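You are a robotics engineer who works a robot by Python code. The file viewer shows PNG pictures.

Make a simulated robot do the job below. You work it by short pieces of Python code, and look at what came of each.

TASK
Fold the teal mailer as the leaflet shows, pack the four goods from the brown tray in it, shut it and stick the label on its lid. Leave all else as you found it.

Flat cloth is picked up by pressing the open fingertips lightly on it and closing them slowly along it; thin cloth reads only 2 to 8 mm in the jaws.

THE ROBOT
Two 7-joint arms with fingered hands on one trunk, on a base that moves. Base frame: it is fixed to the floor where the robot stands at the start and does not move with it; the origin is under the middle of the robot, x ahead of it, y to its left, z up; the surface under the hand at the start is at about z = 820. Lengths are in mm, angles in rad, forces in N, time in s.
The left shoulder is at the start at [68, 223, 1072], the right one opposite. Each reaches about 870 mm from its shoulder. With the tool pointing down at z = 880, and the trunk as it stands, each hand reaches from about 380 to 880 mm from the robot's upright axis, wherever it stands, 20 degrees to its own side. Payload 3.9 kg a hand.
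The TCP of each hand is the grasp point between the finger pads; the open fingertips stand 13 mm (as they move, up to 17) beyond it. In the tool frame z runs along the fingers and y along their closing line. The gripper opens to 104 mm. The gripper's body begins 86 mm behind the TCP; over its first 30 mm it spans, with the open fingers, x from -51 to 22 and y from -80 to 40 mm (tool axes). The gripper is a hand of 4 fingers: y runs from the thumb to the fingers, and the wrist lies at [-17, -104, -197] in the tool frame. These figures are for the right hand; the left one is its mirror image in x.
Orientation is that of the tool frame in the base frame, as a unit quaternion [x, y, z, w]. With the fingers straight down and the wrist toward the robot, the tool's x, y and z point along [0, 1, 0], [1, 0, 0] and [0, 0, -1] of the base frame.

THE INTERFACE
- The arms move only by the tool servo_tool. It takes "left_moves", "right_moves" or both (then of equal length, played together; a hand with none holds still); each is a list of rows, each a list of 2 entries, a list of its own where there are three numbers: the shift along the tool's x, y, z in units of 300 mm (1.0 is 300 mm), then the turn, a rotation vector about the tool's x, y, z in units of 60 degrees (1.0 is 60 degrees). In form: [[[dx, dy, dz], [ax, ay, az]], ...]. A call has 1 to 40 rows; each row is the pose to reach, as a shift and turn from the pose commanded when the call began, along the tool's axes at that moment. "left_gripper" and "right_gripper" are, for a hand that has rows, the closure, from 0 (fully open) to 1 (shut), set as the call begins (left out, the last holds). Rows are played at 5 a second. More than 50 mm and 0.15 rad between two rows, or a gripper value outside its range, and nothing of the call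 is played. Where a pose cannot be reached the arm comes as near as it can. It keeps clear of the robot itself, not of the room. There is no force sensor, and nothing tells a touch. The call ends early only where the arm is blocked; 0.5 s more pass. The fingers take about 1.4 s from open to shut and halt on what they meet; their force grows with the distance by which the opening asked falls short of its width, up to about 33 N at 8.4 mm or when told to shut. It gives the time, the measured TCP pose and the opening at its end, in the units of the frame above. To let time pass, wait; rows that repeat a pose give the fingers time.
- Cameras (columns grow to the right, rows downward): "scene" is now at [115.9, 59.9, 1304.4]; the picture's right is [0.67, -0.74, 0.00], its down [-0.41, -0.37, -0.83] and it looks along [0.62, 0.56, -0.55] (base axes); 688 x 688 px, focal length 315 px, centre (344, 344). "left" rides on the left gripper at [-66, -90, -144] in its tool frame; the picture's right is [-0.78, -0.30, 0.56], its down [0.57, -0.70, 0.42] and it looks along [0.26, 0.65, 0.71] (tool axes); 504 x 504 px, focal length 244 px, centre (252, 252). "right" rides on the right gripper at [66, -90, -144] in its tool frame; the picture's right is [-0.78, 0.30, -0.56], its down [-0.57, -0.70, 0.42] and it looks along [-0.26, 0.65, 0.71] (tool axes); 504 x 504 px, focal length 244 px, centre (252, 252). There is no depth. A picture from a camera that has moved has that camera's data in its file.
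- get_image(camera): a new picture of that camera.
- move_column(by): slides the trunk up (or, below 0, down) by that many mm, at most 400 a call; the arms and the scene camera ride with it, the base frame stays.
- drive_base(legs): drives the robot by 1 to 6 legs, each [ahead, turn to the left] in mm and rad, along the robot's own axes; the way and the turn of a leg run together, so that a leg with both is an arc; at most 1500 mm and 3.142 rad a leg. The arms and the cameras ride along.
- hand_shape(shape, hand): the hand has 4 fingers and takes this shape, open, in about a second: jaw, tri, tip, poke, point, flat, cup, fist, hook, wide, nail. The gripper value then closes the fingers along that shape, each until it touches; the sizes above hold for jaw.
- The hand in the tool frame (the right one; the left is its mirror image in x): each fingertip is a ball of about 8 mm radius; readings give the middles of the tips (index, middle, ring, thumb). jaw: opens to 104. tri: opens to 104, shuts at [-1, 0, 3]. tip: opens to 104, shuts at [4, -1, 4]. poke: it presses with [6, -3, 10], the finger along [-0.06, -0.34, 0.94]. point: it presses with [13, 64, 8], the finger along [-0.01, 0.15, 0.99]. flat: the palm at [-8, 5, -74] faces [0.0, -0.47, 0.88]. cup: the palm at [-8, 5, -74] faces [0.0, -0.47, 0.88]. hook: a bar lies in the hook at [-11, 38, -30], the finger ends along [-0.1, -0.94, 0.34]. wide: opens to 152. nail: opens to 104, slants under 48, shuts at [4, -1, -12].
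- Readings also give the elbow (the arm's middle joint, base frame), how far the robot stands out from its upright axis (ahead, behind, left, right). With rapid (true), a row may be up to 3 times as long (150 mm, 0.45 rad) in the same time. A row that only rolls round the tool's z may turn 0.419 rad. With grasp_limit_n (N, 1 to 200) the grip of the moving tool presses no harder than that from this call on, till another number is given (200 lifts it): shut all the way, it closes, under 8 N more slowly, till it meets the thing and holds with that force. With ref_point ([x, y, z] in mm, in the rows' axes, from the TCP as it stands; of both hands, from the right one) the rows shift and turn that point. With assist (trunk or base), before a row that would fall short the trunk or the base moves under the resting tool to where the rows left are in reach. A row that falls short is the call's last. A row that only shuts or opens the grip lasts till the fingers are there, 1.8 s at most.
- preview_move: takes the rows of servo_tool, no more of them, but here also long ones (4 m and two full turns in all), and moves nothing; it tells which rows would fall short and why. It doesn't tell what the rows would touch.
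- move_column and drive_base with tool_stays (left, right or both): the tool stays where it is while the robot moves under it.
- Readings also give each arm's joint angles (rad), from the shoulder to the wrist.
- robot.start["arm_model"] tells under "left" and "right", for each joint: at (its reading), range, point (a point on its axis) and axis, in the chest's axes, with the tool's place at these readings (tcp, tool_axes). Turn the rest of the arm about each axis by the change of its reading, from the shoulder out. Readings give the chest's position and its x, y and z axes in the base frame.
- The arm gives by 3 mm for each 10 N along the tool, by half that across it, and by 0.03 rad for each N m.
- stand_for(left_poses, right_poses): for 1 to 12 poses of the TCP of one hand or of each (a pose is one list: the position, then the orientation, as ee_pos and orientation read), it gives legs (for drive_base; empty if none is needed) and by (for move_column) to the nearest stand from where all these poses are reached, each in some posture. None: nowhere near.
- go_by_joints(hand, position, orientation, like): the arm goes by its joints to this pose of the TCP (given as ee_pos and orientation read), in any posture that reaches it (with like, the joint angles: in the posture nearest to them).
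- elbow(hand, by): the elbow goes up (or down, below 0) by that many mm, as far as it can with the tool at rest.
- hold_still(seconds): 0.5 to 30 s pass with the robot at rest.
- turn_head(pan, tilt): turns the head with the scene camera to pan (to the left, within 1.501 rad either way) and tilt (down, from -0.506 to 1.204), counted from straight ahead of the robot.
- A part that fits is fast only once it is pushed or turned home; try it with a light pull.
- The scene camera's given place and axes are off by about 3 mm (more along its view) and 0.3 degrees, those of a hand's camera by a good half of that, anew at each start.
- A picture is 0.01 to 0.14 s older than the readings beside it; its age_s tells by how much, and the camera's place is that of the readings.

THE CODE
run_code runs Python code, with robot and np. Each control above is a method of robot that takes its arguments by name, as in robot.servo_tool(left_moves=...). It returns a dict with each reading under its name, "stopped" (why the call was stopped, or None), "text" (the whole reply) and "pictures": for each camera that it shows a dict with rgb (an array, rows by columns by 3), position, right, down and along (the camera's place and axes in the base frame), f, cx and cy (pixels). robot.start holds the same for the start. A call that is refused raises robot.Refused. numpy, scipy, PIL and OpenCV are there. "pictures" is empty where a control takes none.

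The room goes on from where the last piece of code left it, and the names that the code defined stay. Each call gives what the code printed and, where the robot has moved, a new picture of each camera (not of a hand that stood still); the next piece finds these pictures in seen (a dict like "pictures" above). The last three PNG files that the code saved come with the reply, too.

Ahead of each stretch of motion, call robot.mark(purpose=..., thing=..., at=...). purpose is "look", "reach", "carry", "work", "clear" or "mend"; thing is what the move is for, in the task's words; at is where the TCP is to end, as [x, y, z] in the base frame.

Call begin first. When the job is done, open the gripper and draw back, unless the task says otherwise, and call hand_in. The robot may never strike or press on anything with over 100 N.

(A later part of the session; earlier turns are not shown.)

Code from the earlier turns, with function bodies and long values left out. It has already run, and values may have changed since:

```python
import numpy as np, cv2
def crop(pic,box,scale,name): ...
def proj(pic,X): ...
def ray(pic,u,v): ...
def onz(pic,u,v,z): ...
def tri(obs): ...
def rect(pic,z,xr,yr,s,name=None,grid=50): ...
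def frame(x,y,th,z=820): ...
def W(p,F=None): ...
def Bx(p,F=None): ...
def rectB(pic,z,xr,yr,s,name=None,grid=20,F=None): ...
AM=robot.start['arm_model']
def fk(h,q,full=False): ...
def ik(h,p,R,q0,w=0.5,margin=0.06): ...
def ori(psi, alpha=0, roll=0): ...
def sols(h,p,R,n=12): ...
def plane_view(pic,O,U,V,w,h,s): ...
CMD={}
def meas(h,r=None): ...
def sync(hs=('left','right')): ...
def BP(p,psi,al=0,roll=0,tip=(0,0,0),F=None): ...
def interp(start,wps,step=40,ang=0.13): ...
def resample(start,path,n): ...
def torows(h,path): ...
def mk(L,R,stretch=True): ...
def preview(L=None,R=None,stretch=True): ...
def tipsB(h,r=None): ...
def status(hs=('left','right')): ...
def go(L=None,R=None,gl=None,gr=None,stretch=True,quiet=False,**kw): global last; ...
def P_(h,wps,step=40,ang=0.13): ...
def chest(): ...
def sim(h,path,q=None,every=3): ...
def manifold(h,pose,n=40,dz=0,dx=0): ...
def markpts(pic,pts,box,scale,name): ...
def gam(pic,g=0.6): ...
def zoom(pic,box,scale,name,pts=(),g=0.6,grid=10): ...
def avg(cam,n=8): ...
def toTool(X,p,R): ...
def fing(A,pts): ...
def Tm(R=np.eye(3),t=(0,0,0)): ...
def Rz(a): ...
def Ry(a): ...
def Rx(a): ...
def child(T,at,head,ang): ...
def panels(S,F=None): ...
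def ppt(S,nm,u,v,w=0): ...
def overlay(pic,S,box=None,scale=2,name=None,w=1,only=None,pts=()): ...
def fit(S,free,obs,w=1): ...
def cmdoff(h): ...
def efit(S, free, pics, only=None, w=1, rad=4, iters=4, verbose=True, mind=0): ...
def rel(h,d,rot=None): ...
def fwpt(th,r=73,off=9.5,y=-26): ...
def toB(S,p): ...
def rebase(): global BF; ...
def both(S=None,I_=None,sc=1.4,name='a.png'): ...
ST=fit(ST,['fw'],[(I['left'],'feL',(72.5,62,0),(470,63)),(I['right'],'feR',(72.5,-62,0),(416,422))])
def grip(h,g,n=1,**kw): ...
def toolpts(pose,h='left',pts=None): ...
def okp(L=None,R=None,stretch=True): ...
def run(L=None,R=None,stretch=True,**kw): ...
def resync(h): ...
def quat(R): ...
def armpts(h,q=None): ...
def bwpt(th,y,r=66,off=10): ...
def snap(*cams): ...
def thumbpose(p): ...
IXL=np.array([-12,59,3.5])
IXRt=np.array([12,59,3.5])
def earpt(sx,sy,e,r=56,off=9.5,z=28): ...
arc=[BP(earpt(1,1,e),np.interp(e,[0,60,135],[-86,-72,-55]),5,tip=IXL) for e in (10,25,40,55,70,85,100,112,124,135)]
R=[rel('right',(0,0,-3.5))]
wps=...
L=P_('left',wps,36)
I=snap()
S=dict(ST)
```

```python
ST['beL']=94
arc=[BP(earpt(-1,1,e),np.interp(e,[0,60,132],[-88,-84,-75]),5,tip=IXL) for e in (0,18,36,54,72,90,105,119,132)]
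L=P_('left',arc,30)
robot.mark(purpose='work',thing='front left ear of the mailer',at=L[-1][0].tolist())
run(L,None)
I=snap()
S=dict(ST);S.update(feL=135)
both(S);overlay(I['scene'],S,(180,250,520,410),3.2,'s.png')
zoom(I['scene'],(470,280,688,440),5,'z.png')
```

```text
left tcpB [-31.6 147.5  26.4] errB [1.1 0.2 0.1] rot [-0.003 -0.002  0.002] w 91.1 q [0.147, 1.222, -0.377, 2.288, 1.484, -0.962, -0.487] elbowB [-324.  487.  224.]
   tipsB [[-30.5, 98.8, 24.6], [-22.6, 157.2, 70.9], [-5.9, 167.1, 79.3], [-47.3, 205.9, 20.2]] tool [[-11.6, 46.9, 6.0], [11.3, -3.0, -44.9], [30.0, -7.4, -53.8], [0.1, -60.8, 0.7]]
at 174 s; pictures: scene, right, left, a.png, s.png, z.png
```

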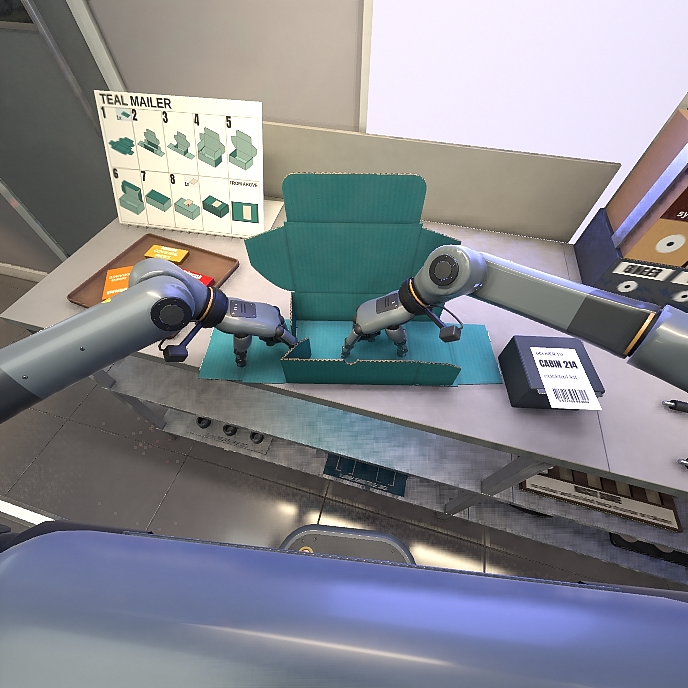

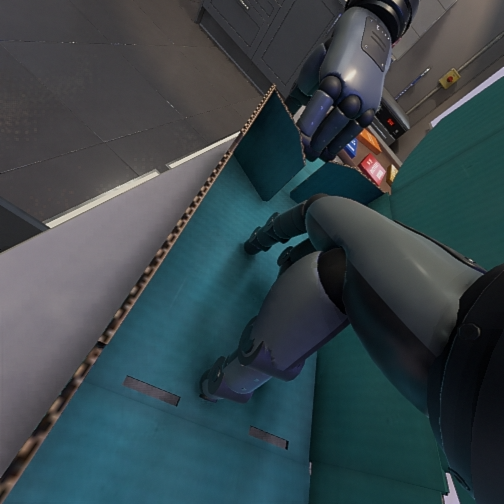

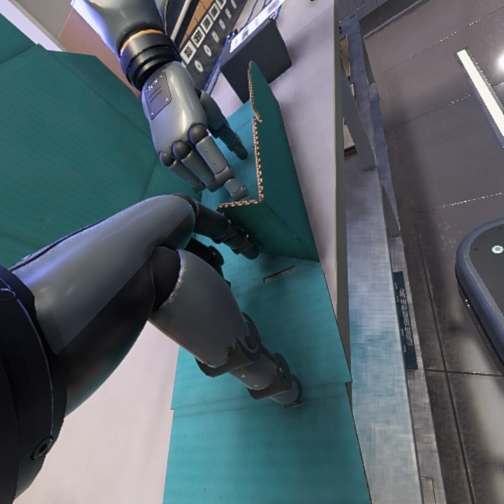

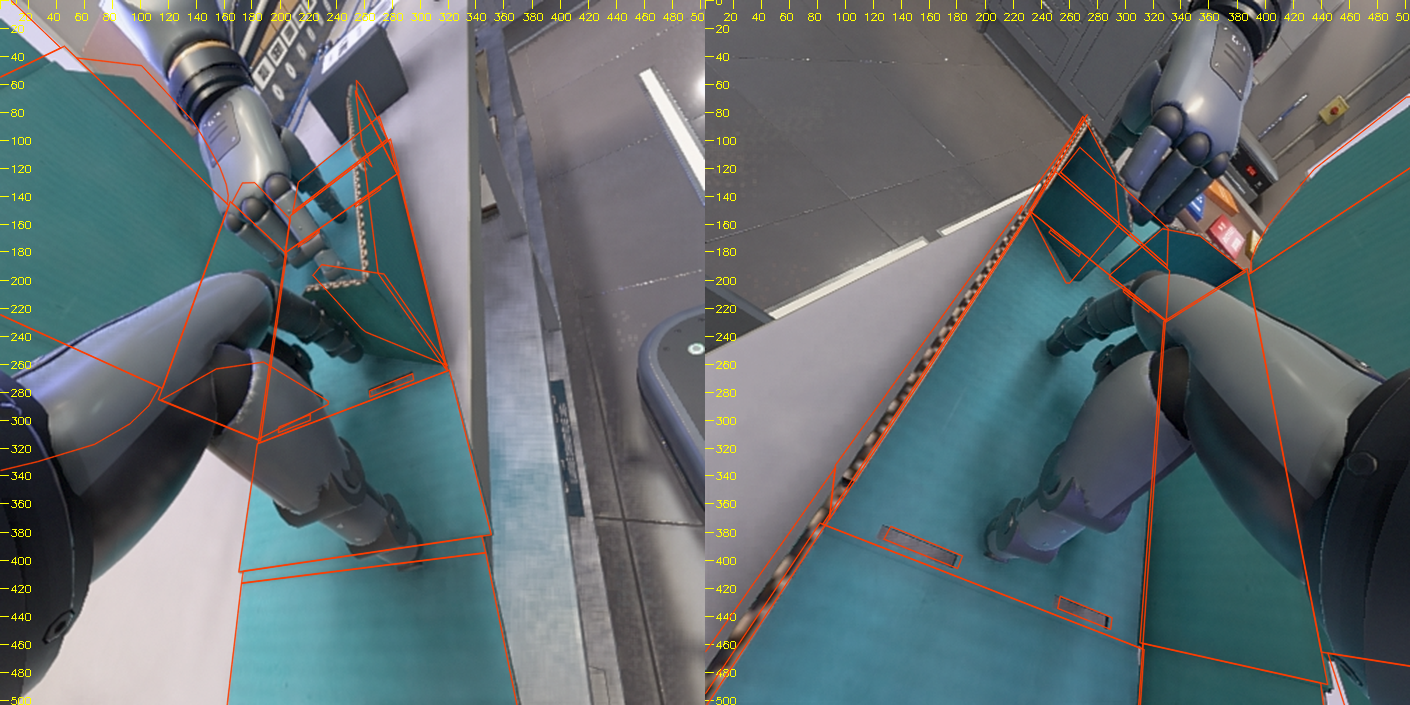

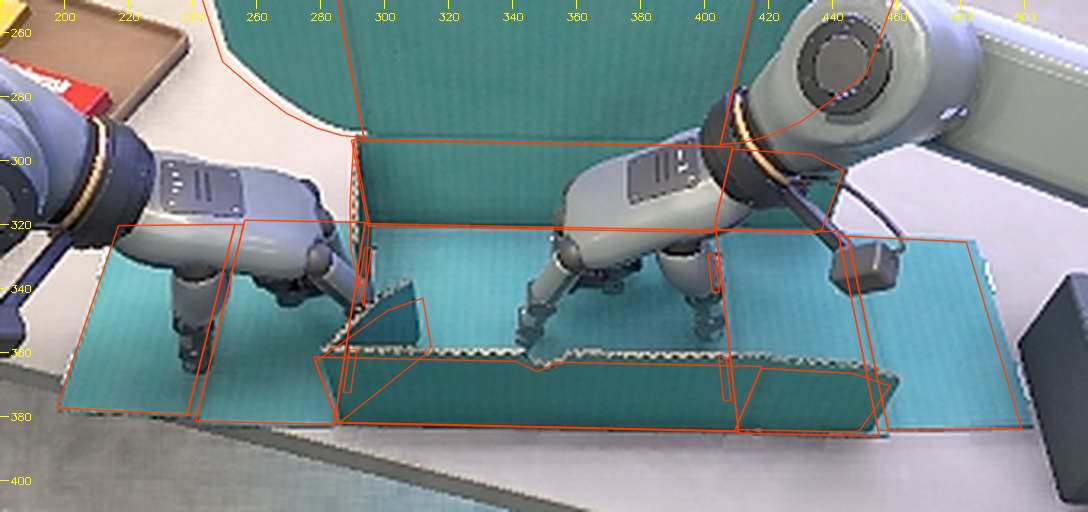

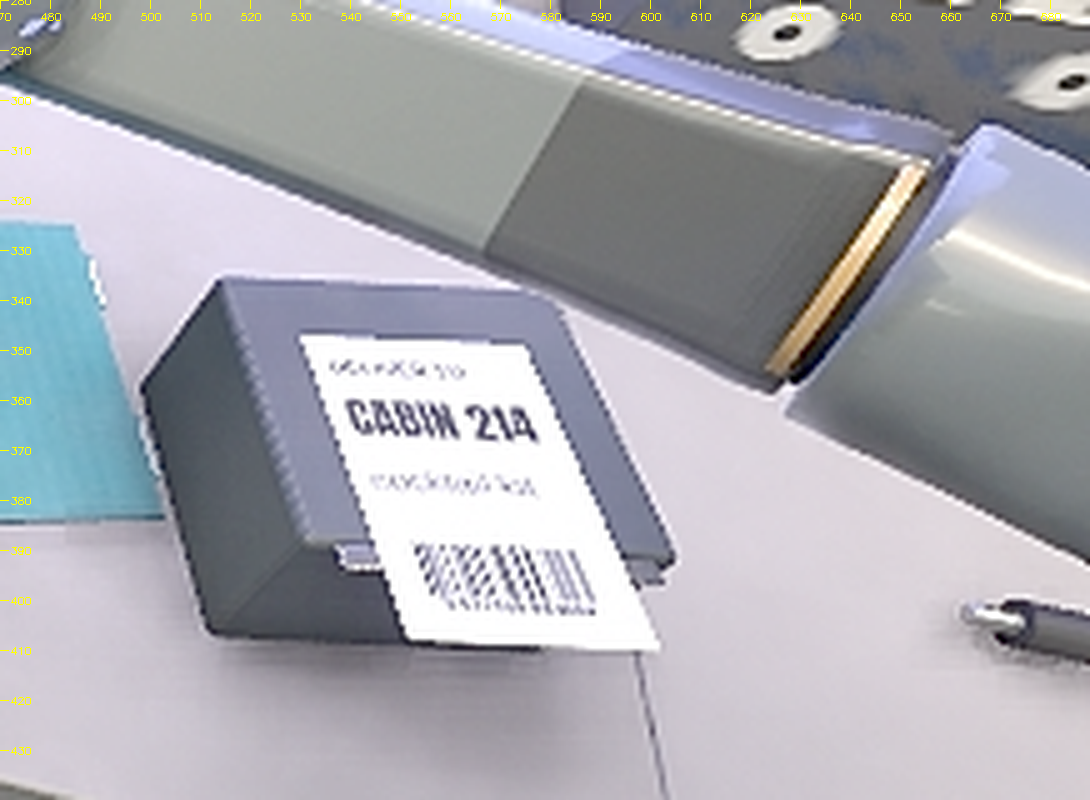

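```python
S=dict(ST);S.update(feL=122,fw=91)
zoom(I['right'],(210,70,400,230),6,'z.png',g=0.6)
zoom(I['scene'],(270,325,330,395),12,'z2.png',g=0.6)
status()
for uv in [(498.5,357.5),(511.5,407)]: print(Bx(onz(I['scene'],*uv,820)).round())
for uv in [(514.5,336),(531.5,389),(605,392)]: print(Bx(onz(I['scene'],*uv,895)).round())
```

```text
left tcpB [-31.6 147.5  26.4] errB [1.1 0.2 0.1] rot [-0.003 -0.002  0.002] w 91.1 q [0.147, 1.222, -0.377, 2.288, 1.484, -0.962, -0.487] elbowB [-324.  487.  224.]
   tipsB [[-30.5, 98.8, 24.6], [-22.6, 157.2, 70.9], [-5.9, 167.1, 79.3], [-47.3, 205.9, 20.2]] tool [[-11.6, 46.9, 6.0], [11.3, -3.0, -44.9], [30.0, -7.4, -53.8], [0.1, -60.8, 0.7]]
right tcpB [ -7.4 -41.6  13.5] errB [0.6 2.6 6.6] rot [ 0.008  0.001 -0.   ] w 87.7 q [0.979, 0.913, -1.185, 1.602, -1.309, 0.92, 2.185] elbowB [-211. -409.  250.]
   tipsB [[-16.5, 10.6, 10.2], [2.5, -46.1, 58.5], [22.1, -51.1, 67.0], [-11.9, -100.0, 12.0]] tool [[11.7, 51.6, 4.1], [-9.9, -3.4, -45.1], [-29.7, -7.3, -53.8], [1.6, -58.6, 0.7]]
[ -10. -303.    0.]
[-117. -298.    0.]
[ -12. -301.   75.]
[-120. -297.   75.]
[-122. -413.   75.]
at 174 s; pictures: z.png, z2.png
```

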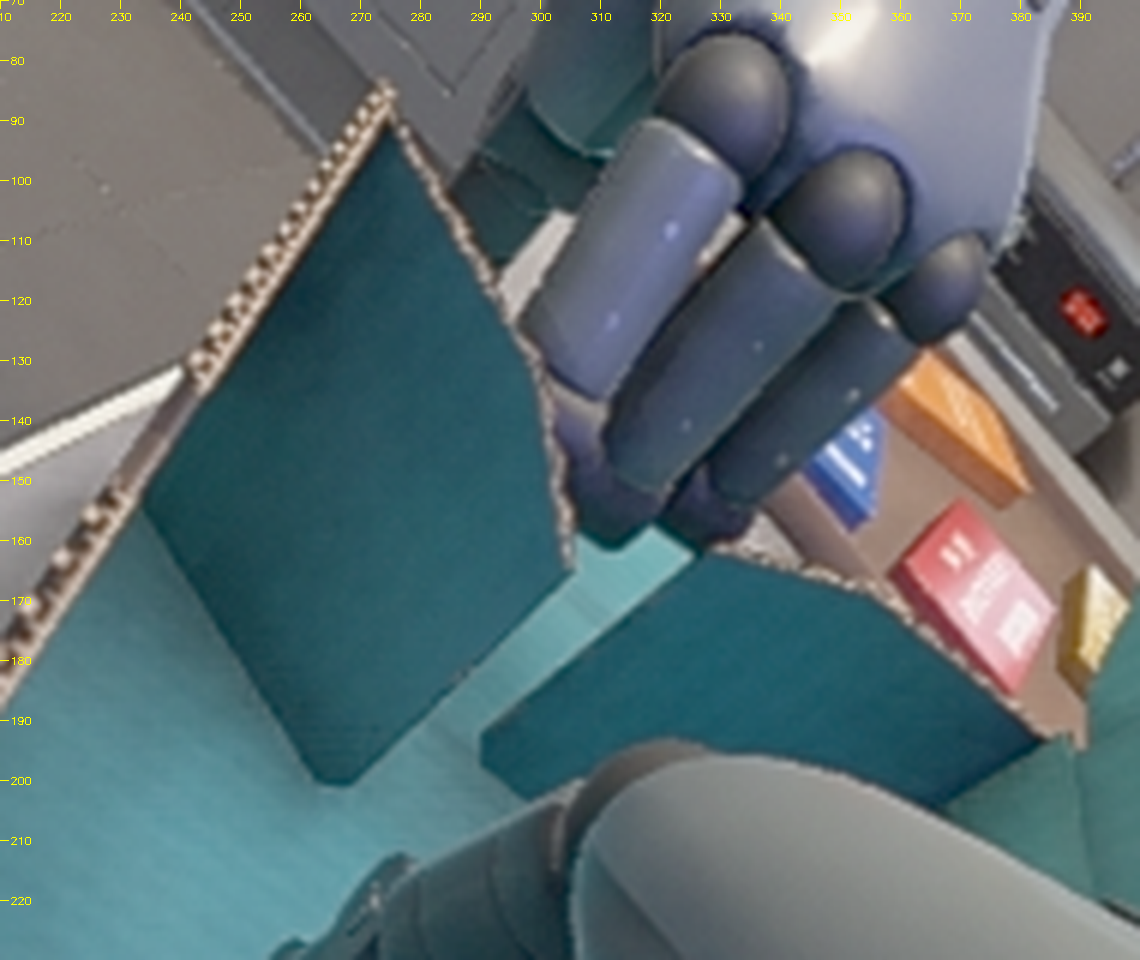

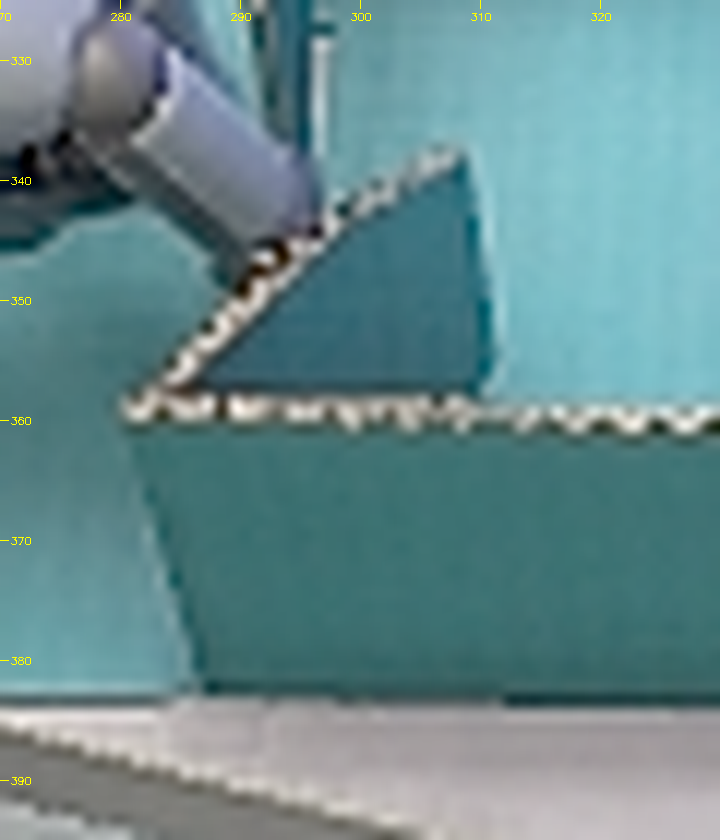

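```python
pn=panels(S);print(pn['feL'][1])
sg=np.sign(pn['feL'][1][3][1])
S=fit(S,['feL','fw'],[(I['right'],'feL',(72.5,sg*62),(305,165)),(I['right'],'feL',(72.5,sg*5),(269,199.5)),(I['right'],'feL',(0,sg*80,0),(274,85)),(I['scene'],'feL',(72.5,sg*62,0),(308,338)),(I['scene'],'feL',(0,sg*80,0),(281,359))])
```

```text
[(0, 2), (70, 2), (72.5, 5), (72.5, 62), (49, 75.5), (0, 79)]
{'feL': np.float64(124.0), 'fw': np.float64(88.6)} res [0.5, -0.7, -0.9, 2.9, 0.3, -0.1, -1.5, 0.0, -2.8, 1.4]
at 174 s; pictures: none, as the robot has not moved
```

```python
L=[BP(earpt(-1,1,137,r=56,z=32),-74,6,tip=IXL),BP(earpt(-1,1,142,r=56,z=35),-73,7,tip=IXL)]
robot.mark(purpose='work',thing='front left ear of the mailer',at=L[-1][0].tolist())
run(L,None)
I=snap()
S.update(feL=135)
overlay(I['right'],S,(210,70,400,230),5,'z.png',only=['feL','fw','beL'])
overlay(I['scene'],S,(260,290,350,395),8,'z2.png',only=['feL','fw','beL'])
```

```text
left tcpB [-40.8 139.5  31.6] errB [-0.   0.4  0.3] rot [ 0.001 -0.002  0.001] w 90.0 q [0.094, 1.23, -0.353, 2.339, 1.447, -0.911, -0.435] elbowB [-334.  487.  224.]
   tipsB [[-37.7, 91.2, 32.6], [-32.6, 150.9, 75.8], [-16.3, 161.5, 84.2], [-58.4, 197.2, 23.5]] tool [[-11.2, 46.9, 4.7], [11.3, -3.0, -44.9], [30.0, -7.4, -53.8], [0.1, -60.8, 0.7]]
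at 175 s; pictures: scene, left, z.png, z2.png
```

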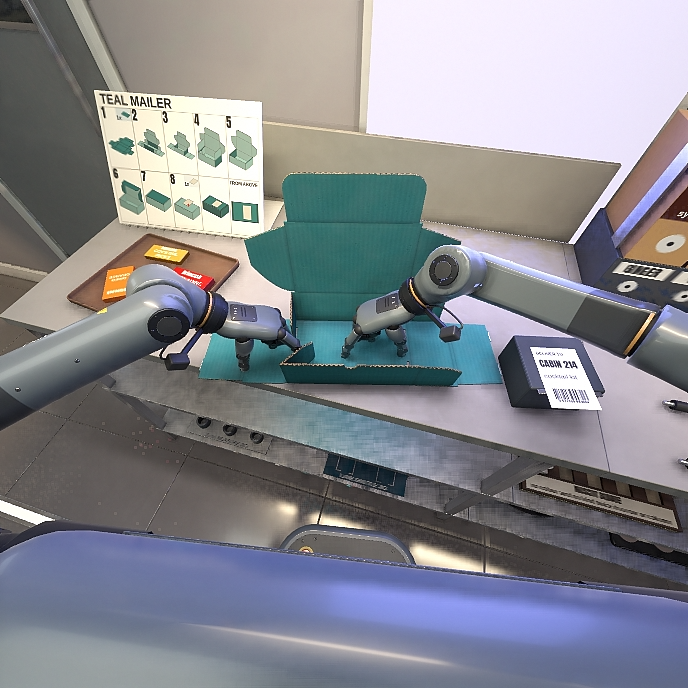

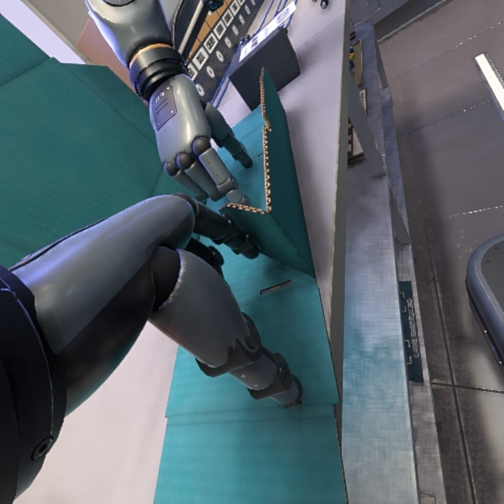

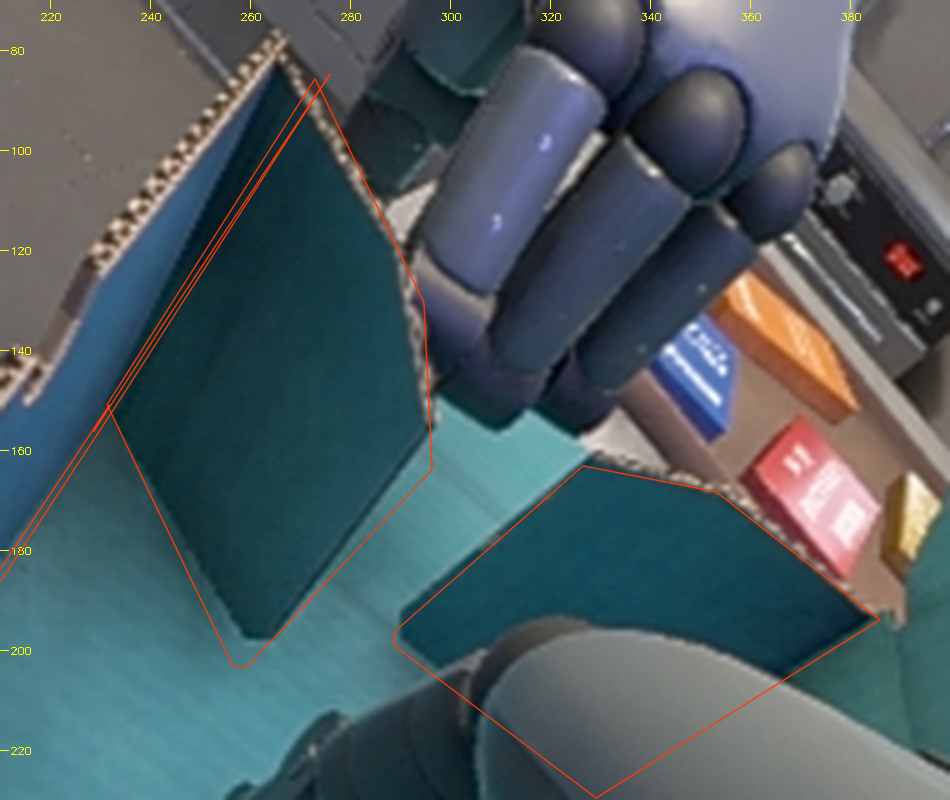

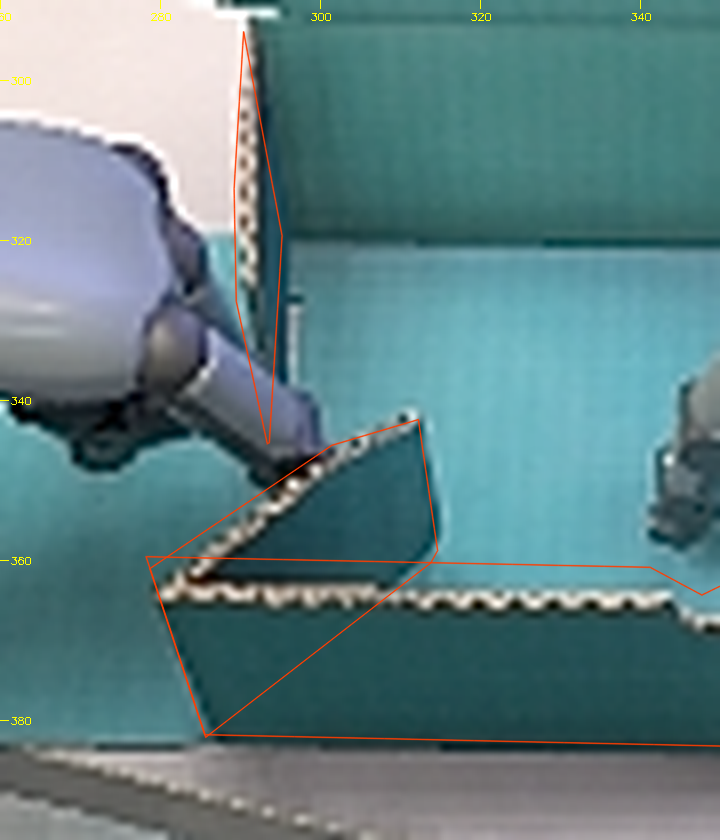

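```python
S=fit(S,['feL','fw'],[(I['right'],'feL',(72.5,62),(296,156)),(I['right'],'feL',(72.5,5),(264,197.5)),(I['right'],'feL',(0,80,0),(266,78)),(I['scene'],'feL',(72.5,62,0),(312,342)),(I['scene'],'feL',(0,80,0),(281,364))])
```

```text
{'feL': np.float64(132.9), 'fw': np.float64(82.6)} res [0.3, -1.2, -0.6, 2.3, 0.6, 0.6, -1.7, 0.6, -3.4, 0.7]
at 175 s; pictures: none, as the robot has not moved
```

```python
ST.update(feL=88,fw=83)
resync('right')
wl=[BP((-25,117,34),-77,5,tip=IXL),BP((-24,138,52),-82,3,tip=IXL),BP((-21,128,88),-86,1,tip=IXL),BP((-19,60,94),-90,0,tip=IXL),BP((-17,-15,88),-90,0,tip=IXL),BP((-17,-23,55),-90,1,tip=IXL),BP((-17,-23,22),-90,1,tip=IXL)]
wr=[BP((-15,0,32),90,3,tip=IXRt),BP((3,-120,35),91,5,tip=IXRt),BP((20,-178,35),92,5,tip=IXRt),BP((45,-208,34),92,5,tip=IXRt),BP((90,-208,31),90,5,tip=IXRt),BP((96,-176,28),88,5,tip=IXRt)]
L=P_('left',wl,34);R=P_('right',wr,34)
R=[CMD['right']]*2+R
print(len(L),len(R))
q=sim('right',R);sim('left',L)
arc=[BP(earpt(1,-1,e),np.interp(e,[0,60,135],[86,74,57]),5,tip=IXRt) for e in (10,25,40,55,70,85,100,112,124,135)]
sim('right',arc,q)
print(okp(L,R))
```

```text
14 14
0 e 0.0 [ 0.97  0.91 -1.19  1.6  -1.31  0.91  2.17] elb [-215. -410.  251.] wr [   5. -152.  201.]
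3 e 0.0 [ 0.92  1.01 -1.1   1.59 -1.18  1.01  1.98] elb [-236. -432.  257.] wr [  19. -205.  222.]
6 e 0.0 [ 0.82  1.12 -1.02  1.49 -1.04  1.13  1.73] elb [-267. -457.  263.] wr [  35. -300.  220.]
9 e 0.0 [ 0.84  1.11 -1.01  1.25 -0.97  1.28  1.53] elb [-263. -454.  265.] wr [  68. -372.  220.]
12 e 0.0 [ 0.96  0.95 -1.05  0.91 -0.97  1.37  1.44] elb [-220. -419.  259.] wr [ 119. -388.  216.]
13 e 0.0 [ 0.96  0.93 -1.05  0.97 -0.99  1.29  1.53] elb [-217. -414.  255.] wr [ 119. -357.  213.]
0 e 0.0 [ 0.1   1.25 -0.31  2.29  1.55 -0.96 -0.54] elb [-334.  491.  230.] wr [-50. 283. 216.]
3 e 0.0 [ 0.22  1.28 -0.24  2.18  1.77 -1.18 -0.72] elb [-311.  491.  248.] wr [-12. 305. 264.]
6 e 0.0 [ 0.45  1.18 -0.38  2.18  1.71 -1.28 -0.62] elb [-265.  468.  238.] wr [  5. 248. 291.]
9 e 0.0 [ 0.62  1.01 -0.56  2.15  1.56 -1.28 -0.48] elb [-220.  430.  218.] wr [ 11. 173. 290.]
12 e 0.0 [ 0.62  0.92 -0.67  2.11  1.44 -1.22 -0.46] elb [-212.  411.  197.] wr [ 12. 144. 252.]
13 e 0.0 [ 0.58  0.9  -0.71  2.07  1.39 -1.17 -0.51] elb [-219.  409.  186.] wr [ 12. 144. 219.]
0 e 0.0 [ 0.89  1.03 -1.03  1.16 -0.99  1.19  1.63] elb [-244. -439.  257.] wr [  86. -357.  213.]
3 e 0.0 [ 0.75  1.22 -0.99  1.52 -1.03  0.96  1.86] elb [-293. -473.  270.] wr [  18. -339.  213.]
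6 e 0.0 [ 0.74  1.29 -1.04  1.75 -1.17  0.73  2.2 ] elb [-306. -483.  284.] wr [ -30. -293.  213.]
9 e 0.0 [ 0.83  1.27 -1.11  1.81 -1.38  0.63  2.56] elb [-290. -476.  289.] wr [ -43. -252.  213.]
True
at 178 s; pictures: scene
```

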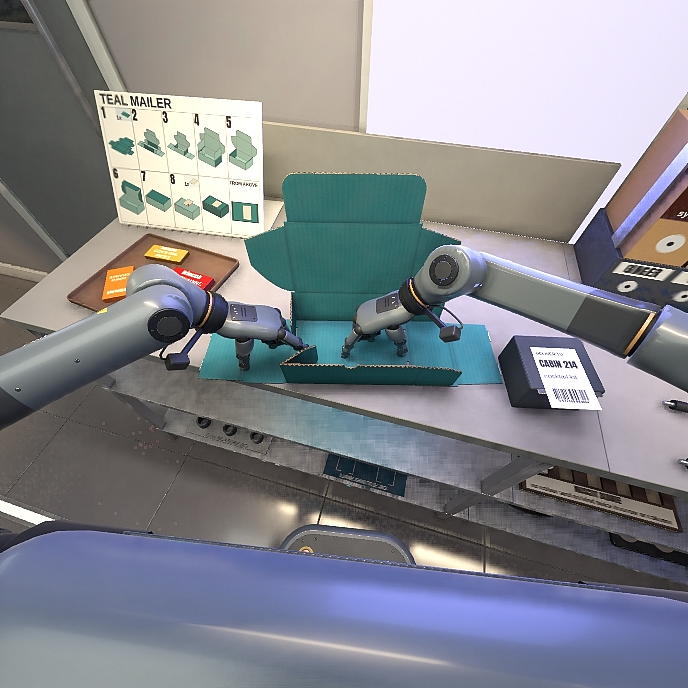

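```python
print(Bx(onz(I['scene'],583,275,820)).round(),Bx(onz(I['scene'],522,305,820)).round())
robot.mark(purpose='reach',thing='back right ear of the mailer',at=R[-1][0].tolist())
run(L,R)
I=snap()
both();overlay(I['scene'],ST,(180,250,560,410),3,'s.png')
```

```text
[ 239. -574.    0.] [ 135. -393.    0.]
left tcpB [-4.4 36.6 23.8] errB [ 0.6  0.6 -0.7] rot [-0.     0.001  0.   ] w 90.7 q [0.592, 0.901, -0.717, 2.075, 1.398, -1.171, -0.503] elbowB [-216.  407.  185.]
   tipsB [[-16.6, -21.8, 22.2], [6.9, 40.4, 68.6], [25.7, 45.0, 77.4], [-4.4, 96.8, 21.7]] tool [[-12.2, 58.4, 2.7], [11.3, -3.0, -44.9], [30.0, -7.4, -53.8], [0.1, -60.2, 1.0]]
right tcpB [ 105.2 -237.    26.8] errB [-0.8 -1.5  0.5] rot [-0.009  0.001  0.002] w 103.8 q [0.97, 0.932, -1.059, 0.979, -0.988, 1.293, 1.538] elbowB [-216. -417.  256.]
   tipsB [[95.0, -179.9, 27.8], [114.9, -244.2, 71.5], [134.5, -249.5, 79.8], [103.0, -295.8, 21.5]] tool [[12.1, 56.6, 3.4], [-9.9, -3.4, -45.1], [-29.7, -7.3, -53.8], [0.2, -59.1, 0.7]]
at 183 s; pictures: scene, right, left, a.png, s.png
```

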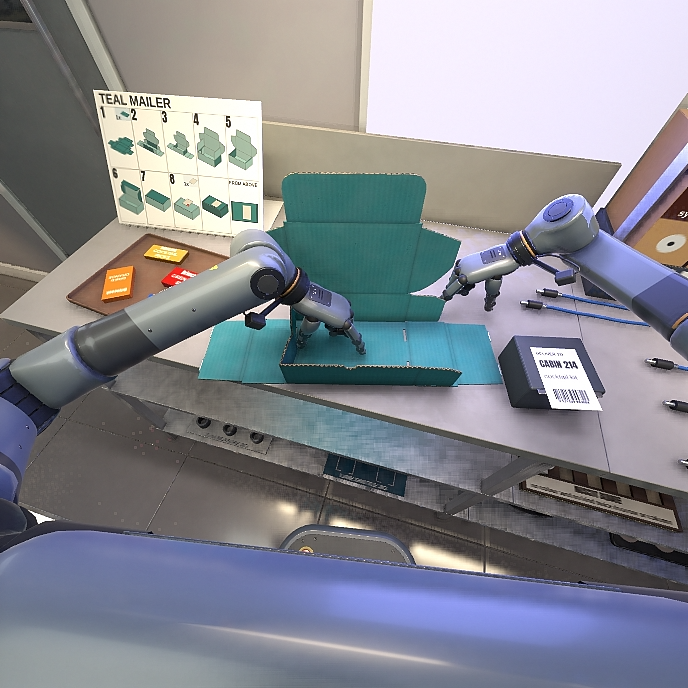

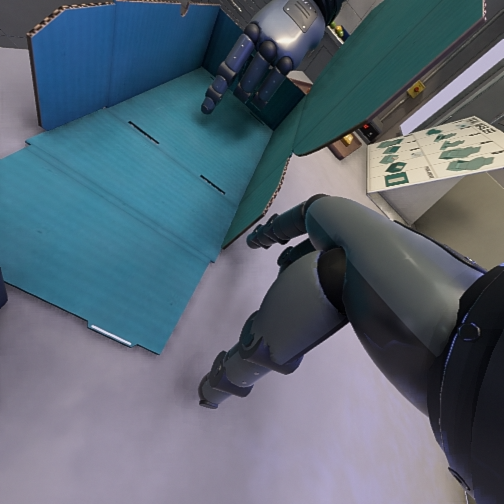

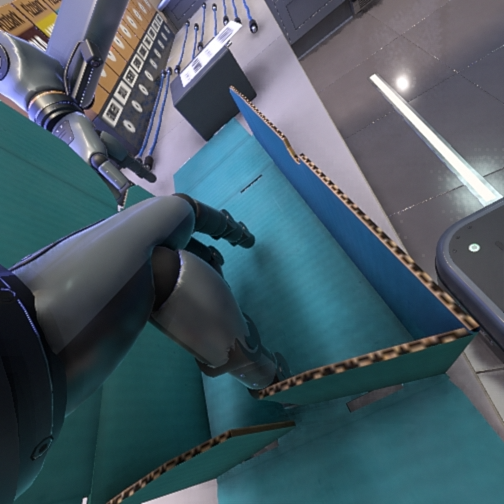

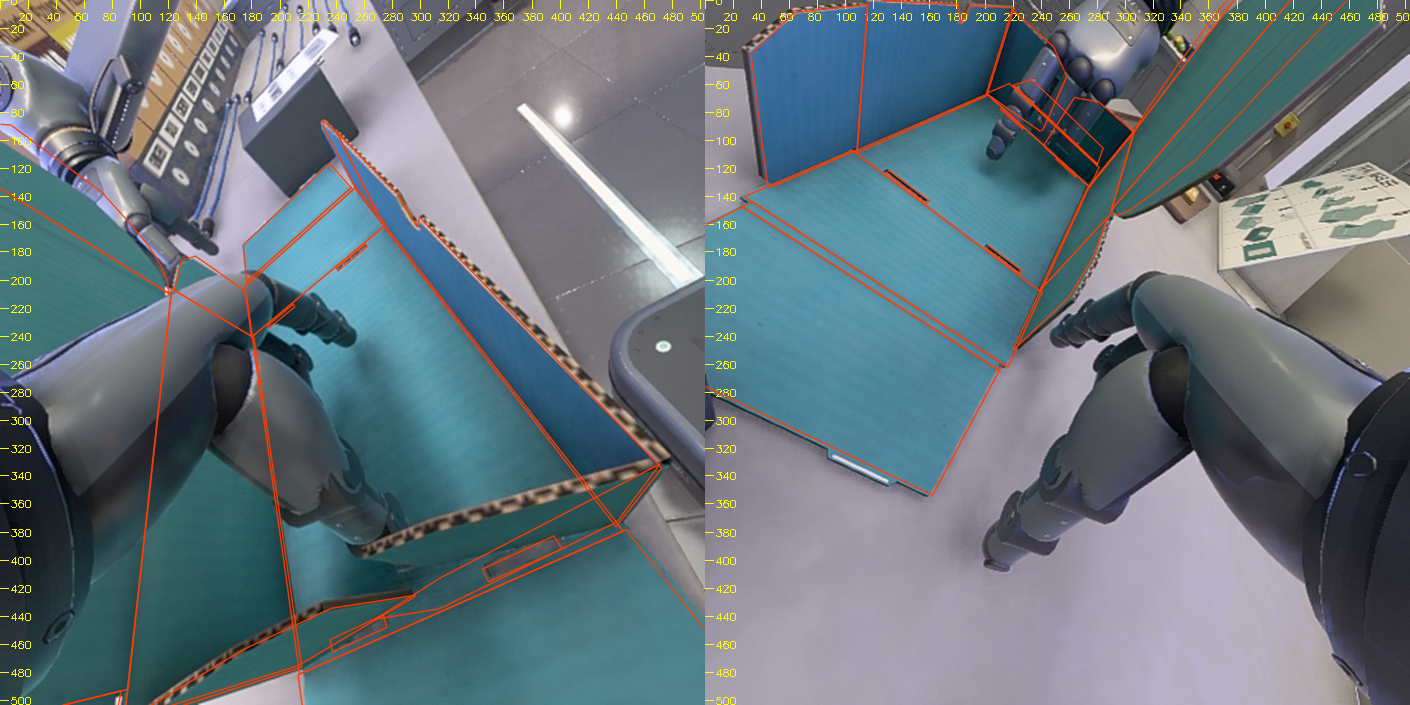

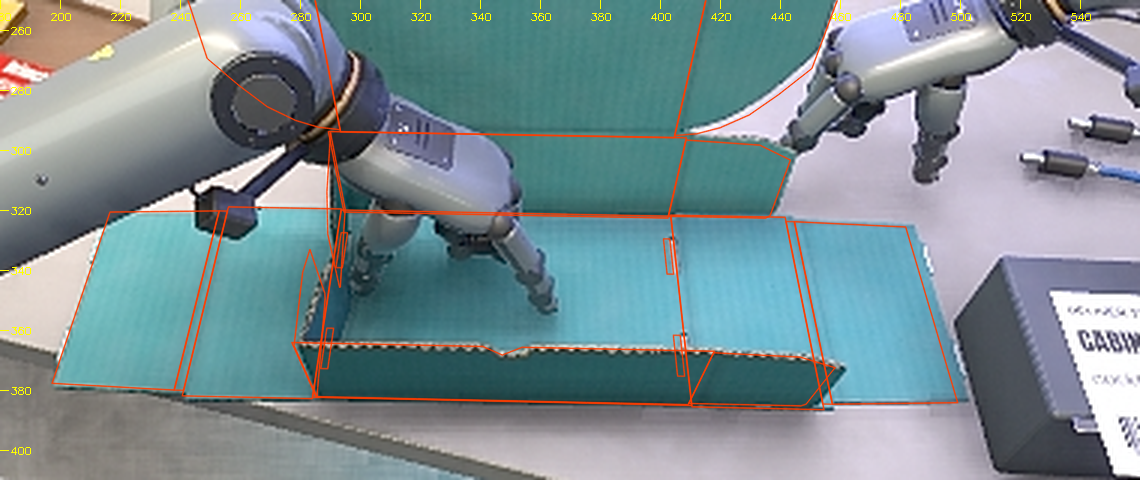

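```python
ST.update(feL=99)
arc=[BP(earpt(1,-1,e),np.interp(e,[0,60,135],[86,74,57]),5,tip=IXRt) for e in (-6,0,12,28,44,60,76,92,106,120,132)]
R=P_('right',arc,30)
L=[BP((-5,33,15),-90,0.5),BP((-5,33,9.5),-90,0.5)]
robot.mark(purpose='work',thing='back right ear of the mailer',at=R[-1][0].tolist())
run(L,R,stretch=False)
I=snap()
S=dict(ST);S.update(beR=135)
both(S);overlay(I['scene'],S,(180,250,560,410),3,'s.png')
```

```text
left tcpB [-6.2 30.5 12.8] errB [-1.2 -2.5  3.3] rot [-0.009 -0.001 -0.002] w 85.9 q [0.585, 0.881, -0.74, 2.056, 1.375, -1.152, -0.51] elbowB [-216.  407.  183.]
   tipsB [[-17.6, -19.1, 8.5], [5.1, 34.3, 57.6], [23.8, 38.9, 66.5], [-7.2, 86.6, 11.4]] tool [[-11.3, 49.6, 5.2], [11.3, -3.0, -44.9], [30.0, -7.4, -53.8], [-1.1, -56.1, 0.4]]
right tcpB [   7.3 -143.4   26.5] errB [-0.3 -0.   0.2] rot [-0.008  0.005  0.006] w 99.2 q [0.846, 1.271, -1.119, 1.81, -1.361, 0.648, 2.536] elbowB [-287. -475.  290.]
   tipsB [[29.1, -86.4, 28.8], [12.0, -154.5, 71.2], [26.4, -168.9, 79.6], [-24.1, -193.3, 21.2]] tool [[11.7, 59.9, 2.3], [-9.9, -3.4, -45.1], [-29.7, -7.3, -53.8], [0.2, -59.1, 0.7]]
at 187 s; pictures: scene, right, left, a.png, s.png
```

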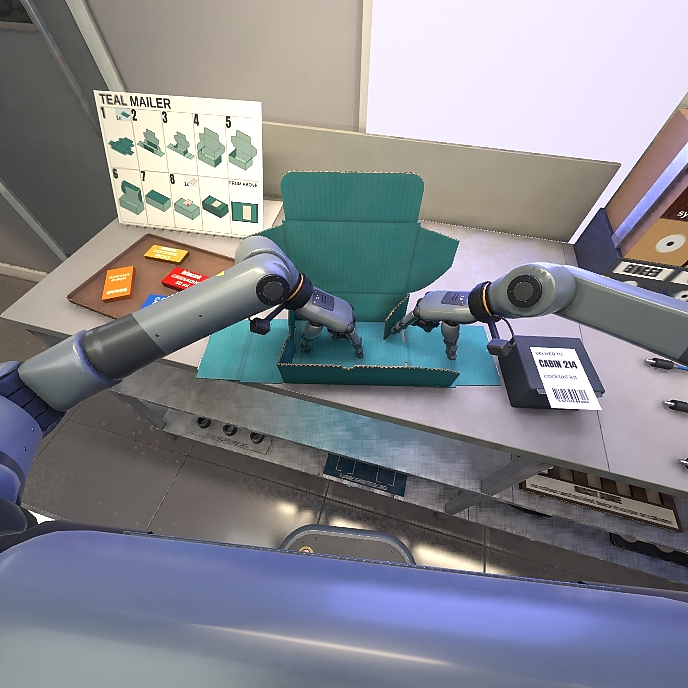

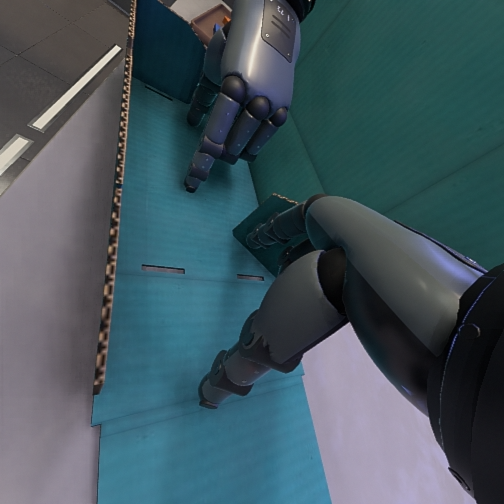

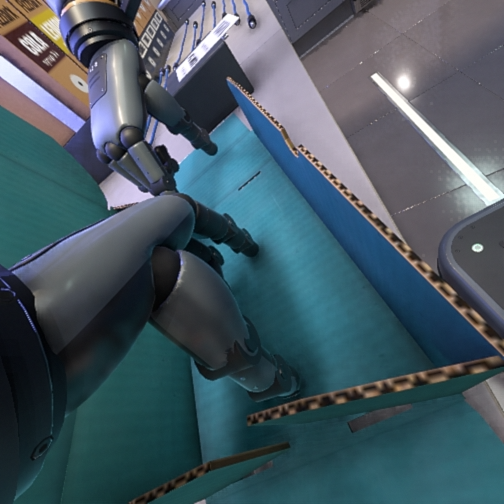

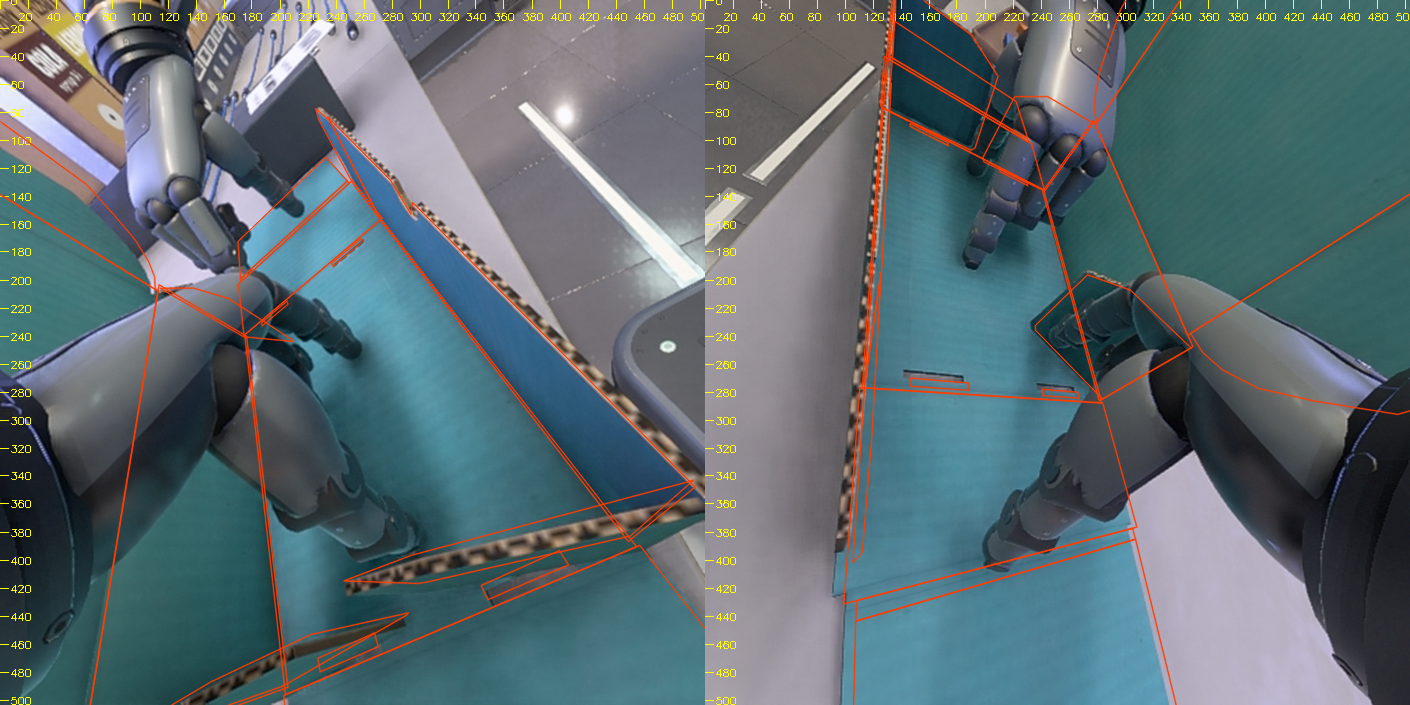

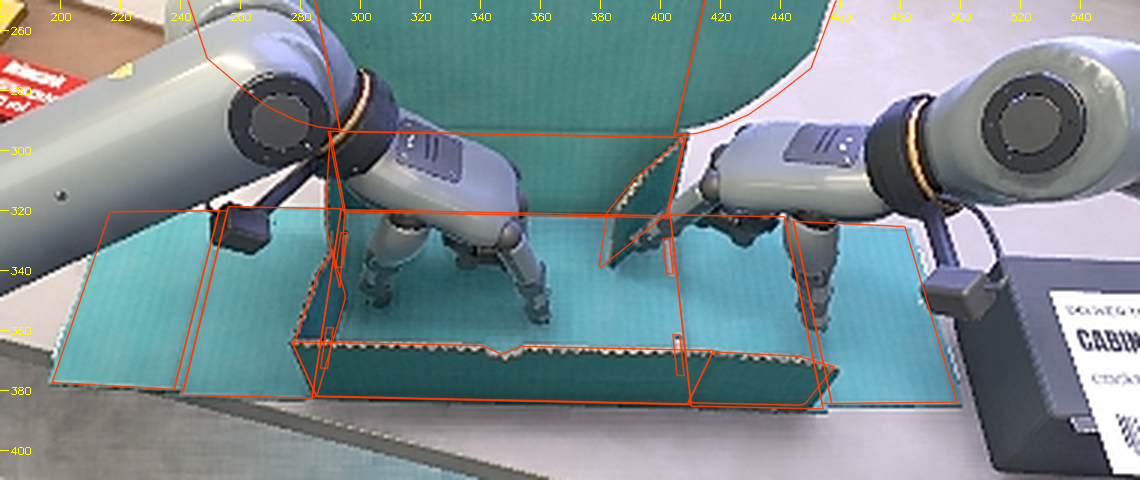

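```python
S=dict(ST);S.update(beR=132,x=-2,y=3)
S1=efit(S,['x','y','th'],[I['scene'],I['left'],I['right']],only=['sL','sR','s2L','s2R','base','slot11','slot-11','slot1-1','slot-1-1'],rad=4)
S1=fit(S1,['beR','bw'],[(I['right'],'beR',(72.5,62),(273,194)),(I['right'],'beR',(72.5,5),(234,231)),(I['scene'],'beR',(72.5,3,0),(383.5,338.5))])
both(S1)
print(AM['right']['range'])
```

```text
{'x': -2.2, 'y': 2.4, 'th': -0.4} n 125 med 0.52
{'beR': np.float64(130.3), 'bw': np.float64(85.4)} res [1.0, 0.4, -1.4, -0.2, -2.3, 2.4]
[[-1.15192, 2.96706], [-0.40143, 2.56563], [-2.56563, 2.56563], [0.03491, 2.51327], [-2.86234, 2.86234], [-2.00713, 2.00713], [-3.00197, 3.00197]]
at 187 s; pictures: a.png
```

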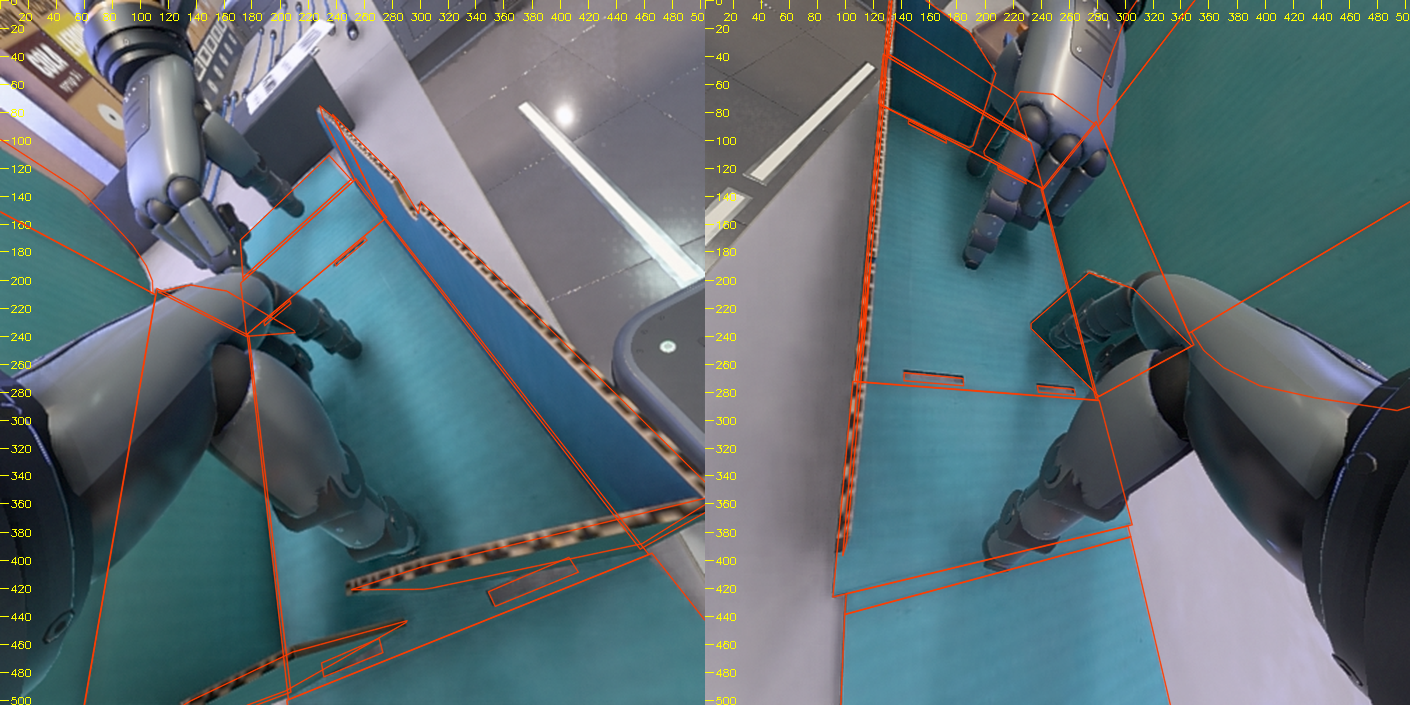

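```python
ST.update(S1);rebase();ST.update(beR=90)
wr=[BP(earpt(1,-1,133.5),57,5,tip=IXRt)]*2+[BP(earpt(1,-1,108,z=32),57,4,tip=IXRt),BP((12,-138,46),57,3,tip=IXRt),BP((-22,-165,80),58,1,tip=IXRt),BP((-60,-173,92),58,0,tip=IXRt),BP((-98,-174,88),58,1,tip=IXRt),BP((-104,-175,55),58,3,tip=IXRt),BP((-97,-176,25),58,5,tip=IXRt)]
R=P_('right',wr,36)
q=sim('right',R)
arc=[BP(earpt(-1,-1,e,r=np.interp(e,[0,60,133],[59,58,54]),z=np.interp(e,[0,60,133],[25,26,35])),np.interp(e,[0,60,133],[58,66,75]),5,tip=IXRt) for e in (-2,18,36,54,72,90,105,119,133)]
sim('right',arc,q)
print([Bx(p+R_@np.array([0,-60,1])).round().tolist() for p,R_ in R+arc])
robot.mark(purpose='reach',thing='front right ear of the mailer',at=R[-1][0].tolist())
run(None,R)
I=snap()
both();overlay(I['scene'],ST,(180,250,560,410),3,'s.png')
```

```text
0 e 0.0 [ 0.85  1.28 -1.13  1.83 -1.39  0.62  2.59] elb [-286. -482.  291.] wr [ -44. -253.  213.]
3 e 0.0 [ 0.78  1.45 -1.06  1.9  -1.25  0.66  2.45] elb [-324. -501.  318.] wr [ -58. -299.  237.]
6 e 0.0 [ 0.72  1.72 -0.99  2.09 -1.08  0.69  2.36] elb [-378. -510.  374.] wr [-104. -324.  285.]
9 e 0.0 [ 0.64  1.97 -1.05  2.29 -0.89  0.53  2.16] elb [-426. -500.  425.] wr [-162. -331.  285.]
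11 e 0.0 [ 0.5   1.84 -1.15  2.23 -0.81  0.36  1.89] elb [-411. -510.  388.] wr [-168. -344.  210.]
0 e 0.0 [ 0.53  1.81 -1.15  2.2  -0.84  0.38  1.93] elb [-406. -511.  382.] wr [-160. -344.  210.]
3 e 0.0 [ 0.7   1.57 -1.16  1.95 -0.95  0.59  2.  ] elb [-354. -509.  334.] wr [ -85. -335.  211.]
6 e 0.0 [ 0.84  1.4  -1.2   1.87 -1.04  0.68  2.07] elb [-310. -495.  312.] wr [ -51. -292.  217.]
8 e 0.0 [ 0.87  1.35 -1.22  1.88 -1.08  0.7   2.1 ] elb [-297. -490.  308.] wr [ -50. -269.  220.]
[[-25.0, -192.0, 20.0], [-25.0, -192.0, 20.0], [-34.0, -215.0, 26.0], [-43.0, -244.0, 42.0], [-59.0, -258.0, 61.0], [-75.0, -272.0, 80.0], [-94.0, -276.0, 87.0], [-113.0, -280.0, 94.0], [-132.0, -281.0, 91.0], [-151.0, -281.0, 88.0], [-157.0, -282.0, 51.0], [-150.0, -283.0, 17.0], [-141.0, -283.0, 17.0], [-116.0, -285.0, 17.0], [-94.0, -281.0, 18.0], [-75.0, -272.0, 18.0], [-60.0, -259.0, 20.0], [-51.0, -243.0, 22.0], [-47.0, -229.0, 24.0], [-47.0, -216.0, 25.0], [-50.0, -205.0, 27.0]]
right tcpB [-118.5 -231.9   25.7] errB [-0.3  0.6  2.4] rot [-0.014  0.     0.002] w 98.2 q [0.483, 1.836, -1.108, 2.222, -0.85, 0.37, 1.941] elbowB [-411. -509.  388.]
   tipsB [[-98.1, -176.2, 26.8], [-113.9, -242.7, 70.5], [-99.5, -257.0, 79.0], [-149.7, -281.8, 20.6]] tool [[12.1, 58.0, 3.2], [-9.9, -3.4, -45.1], [-29.7, -7.3, -53.8], [0.2, -59.1, 0.7]]
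at 190 s; pictures: scene, right, a.png, s.png
```

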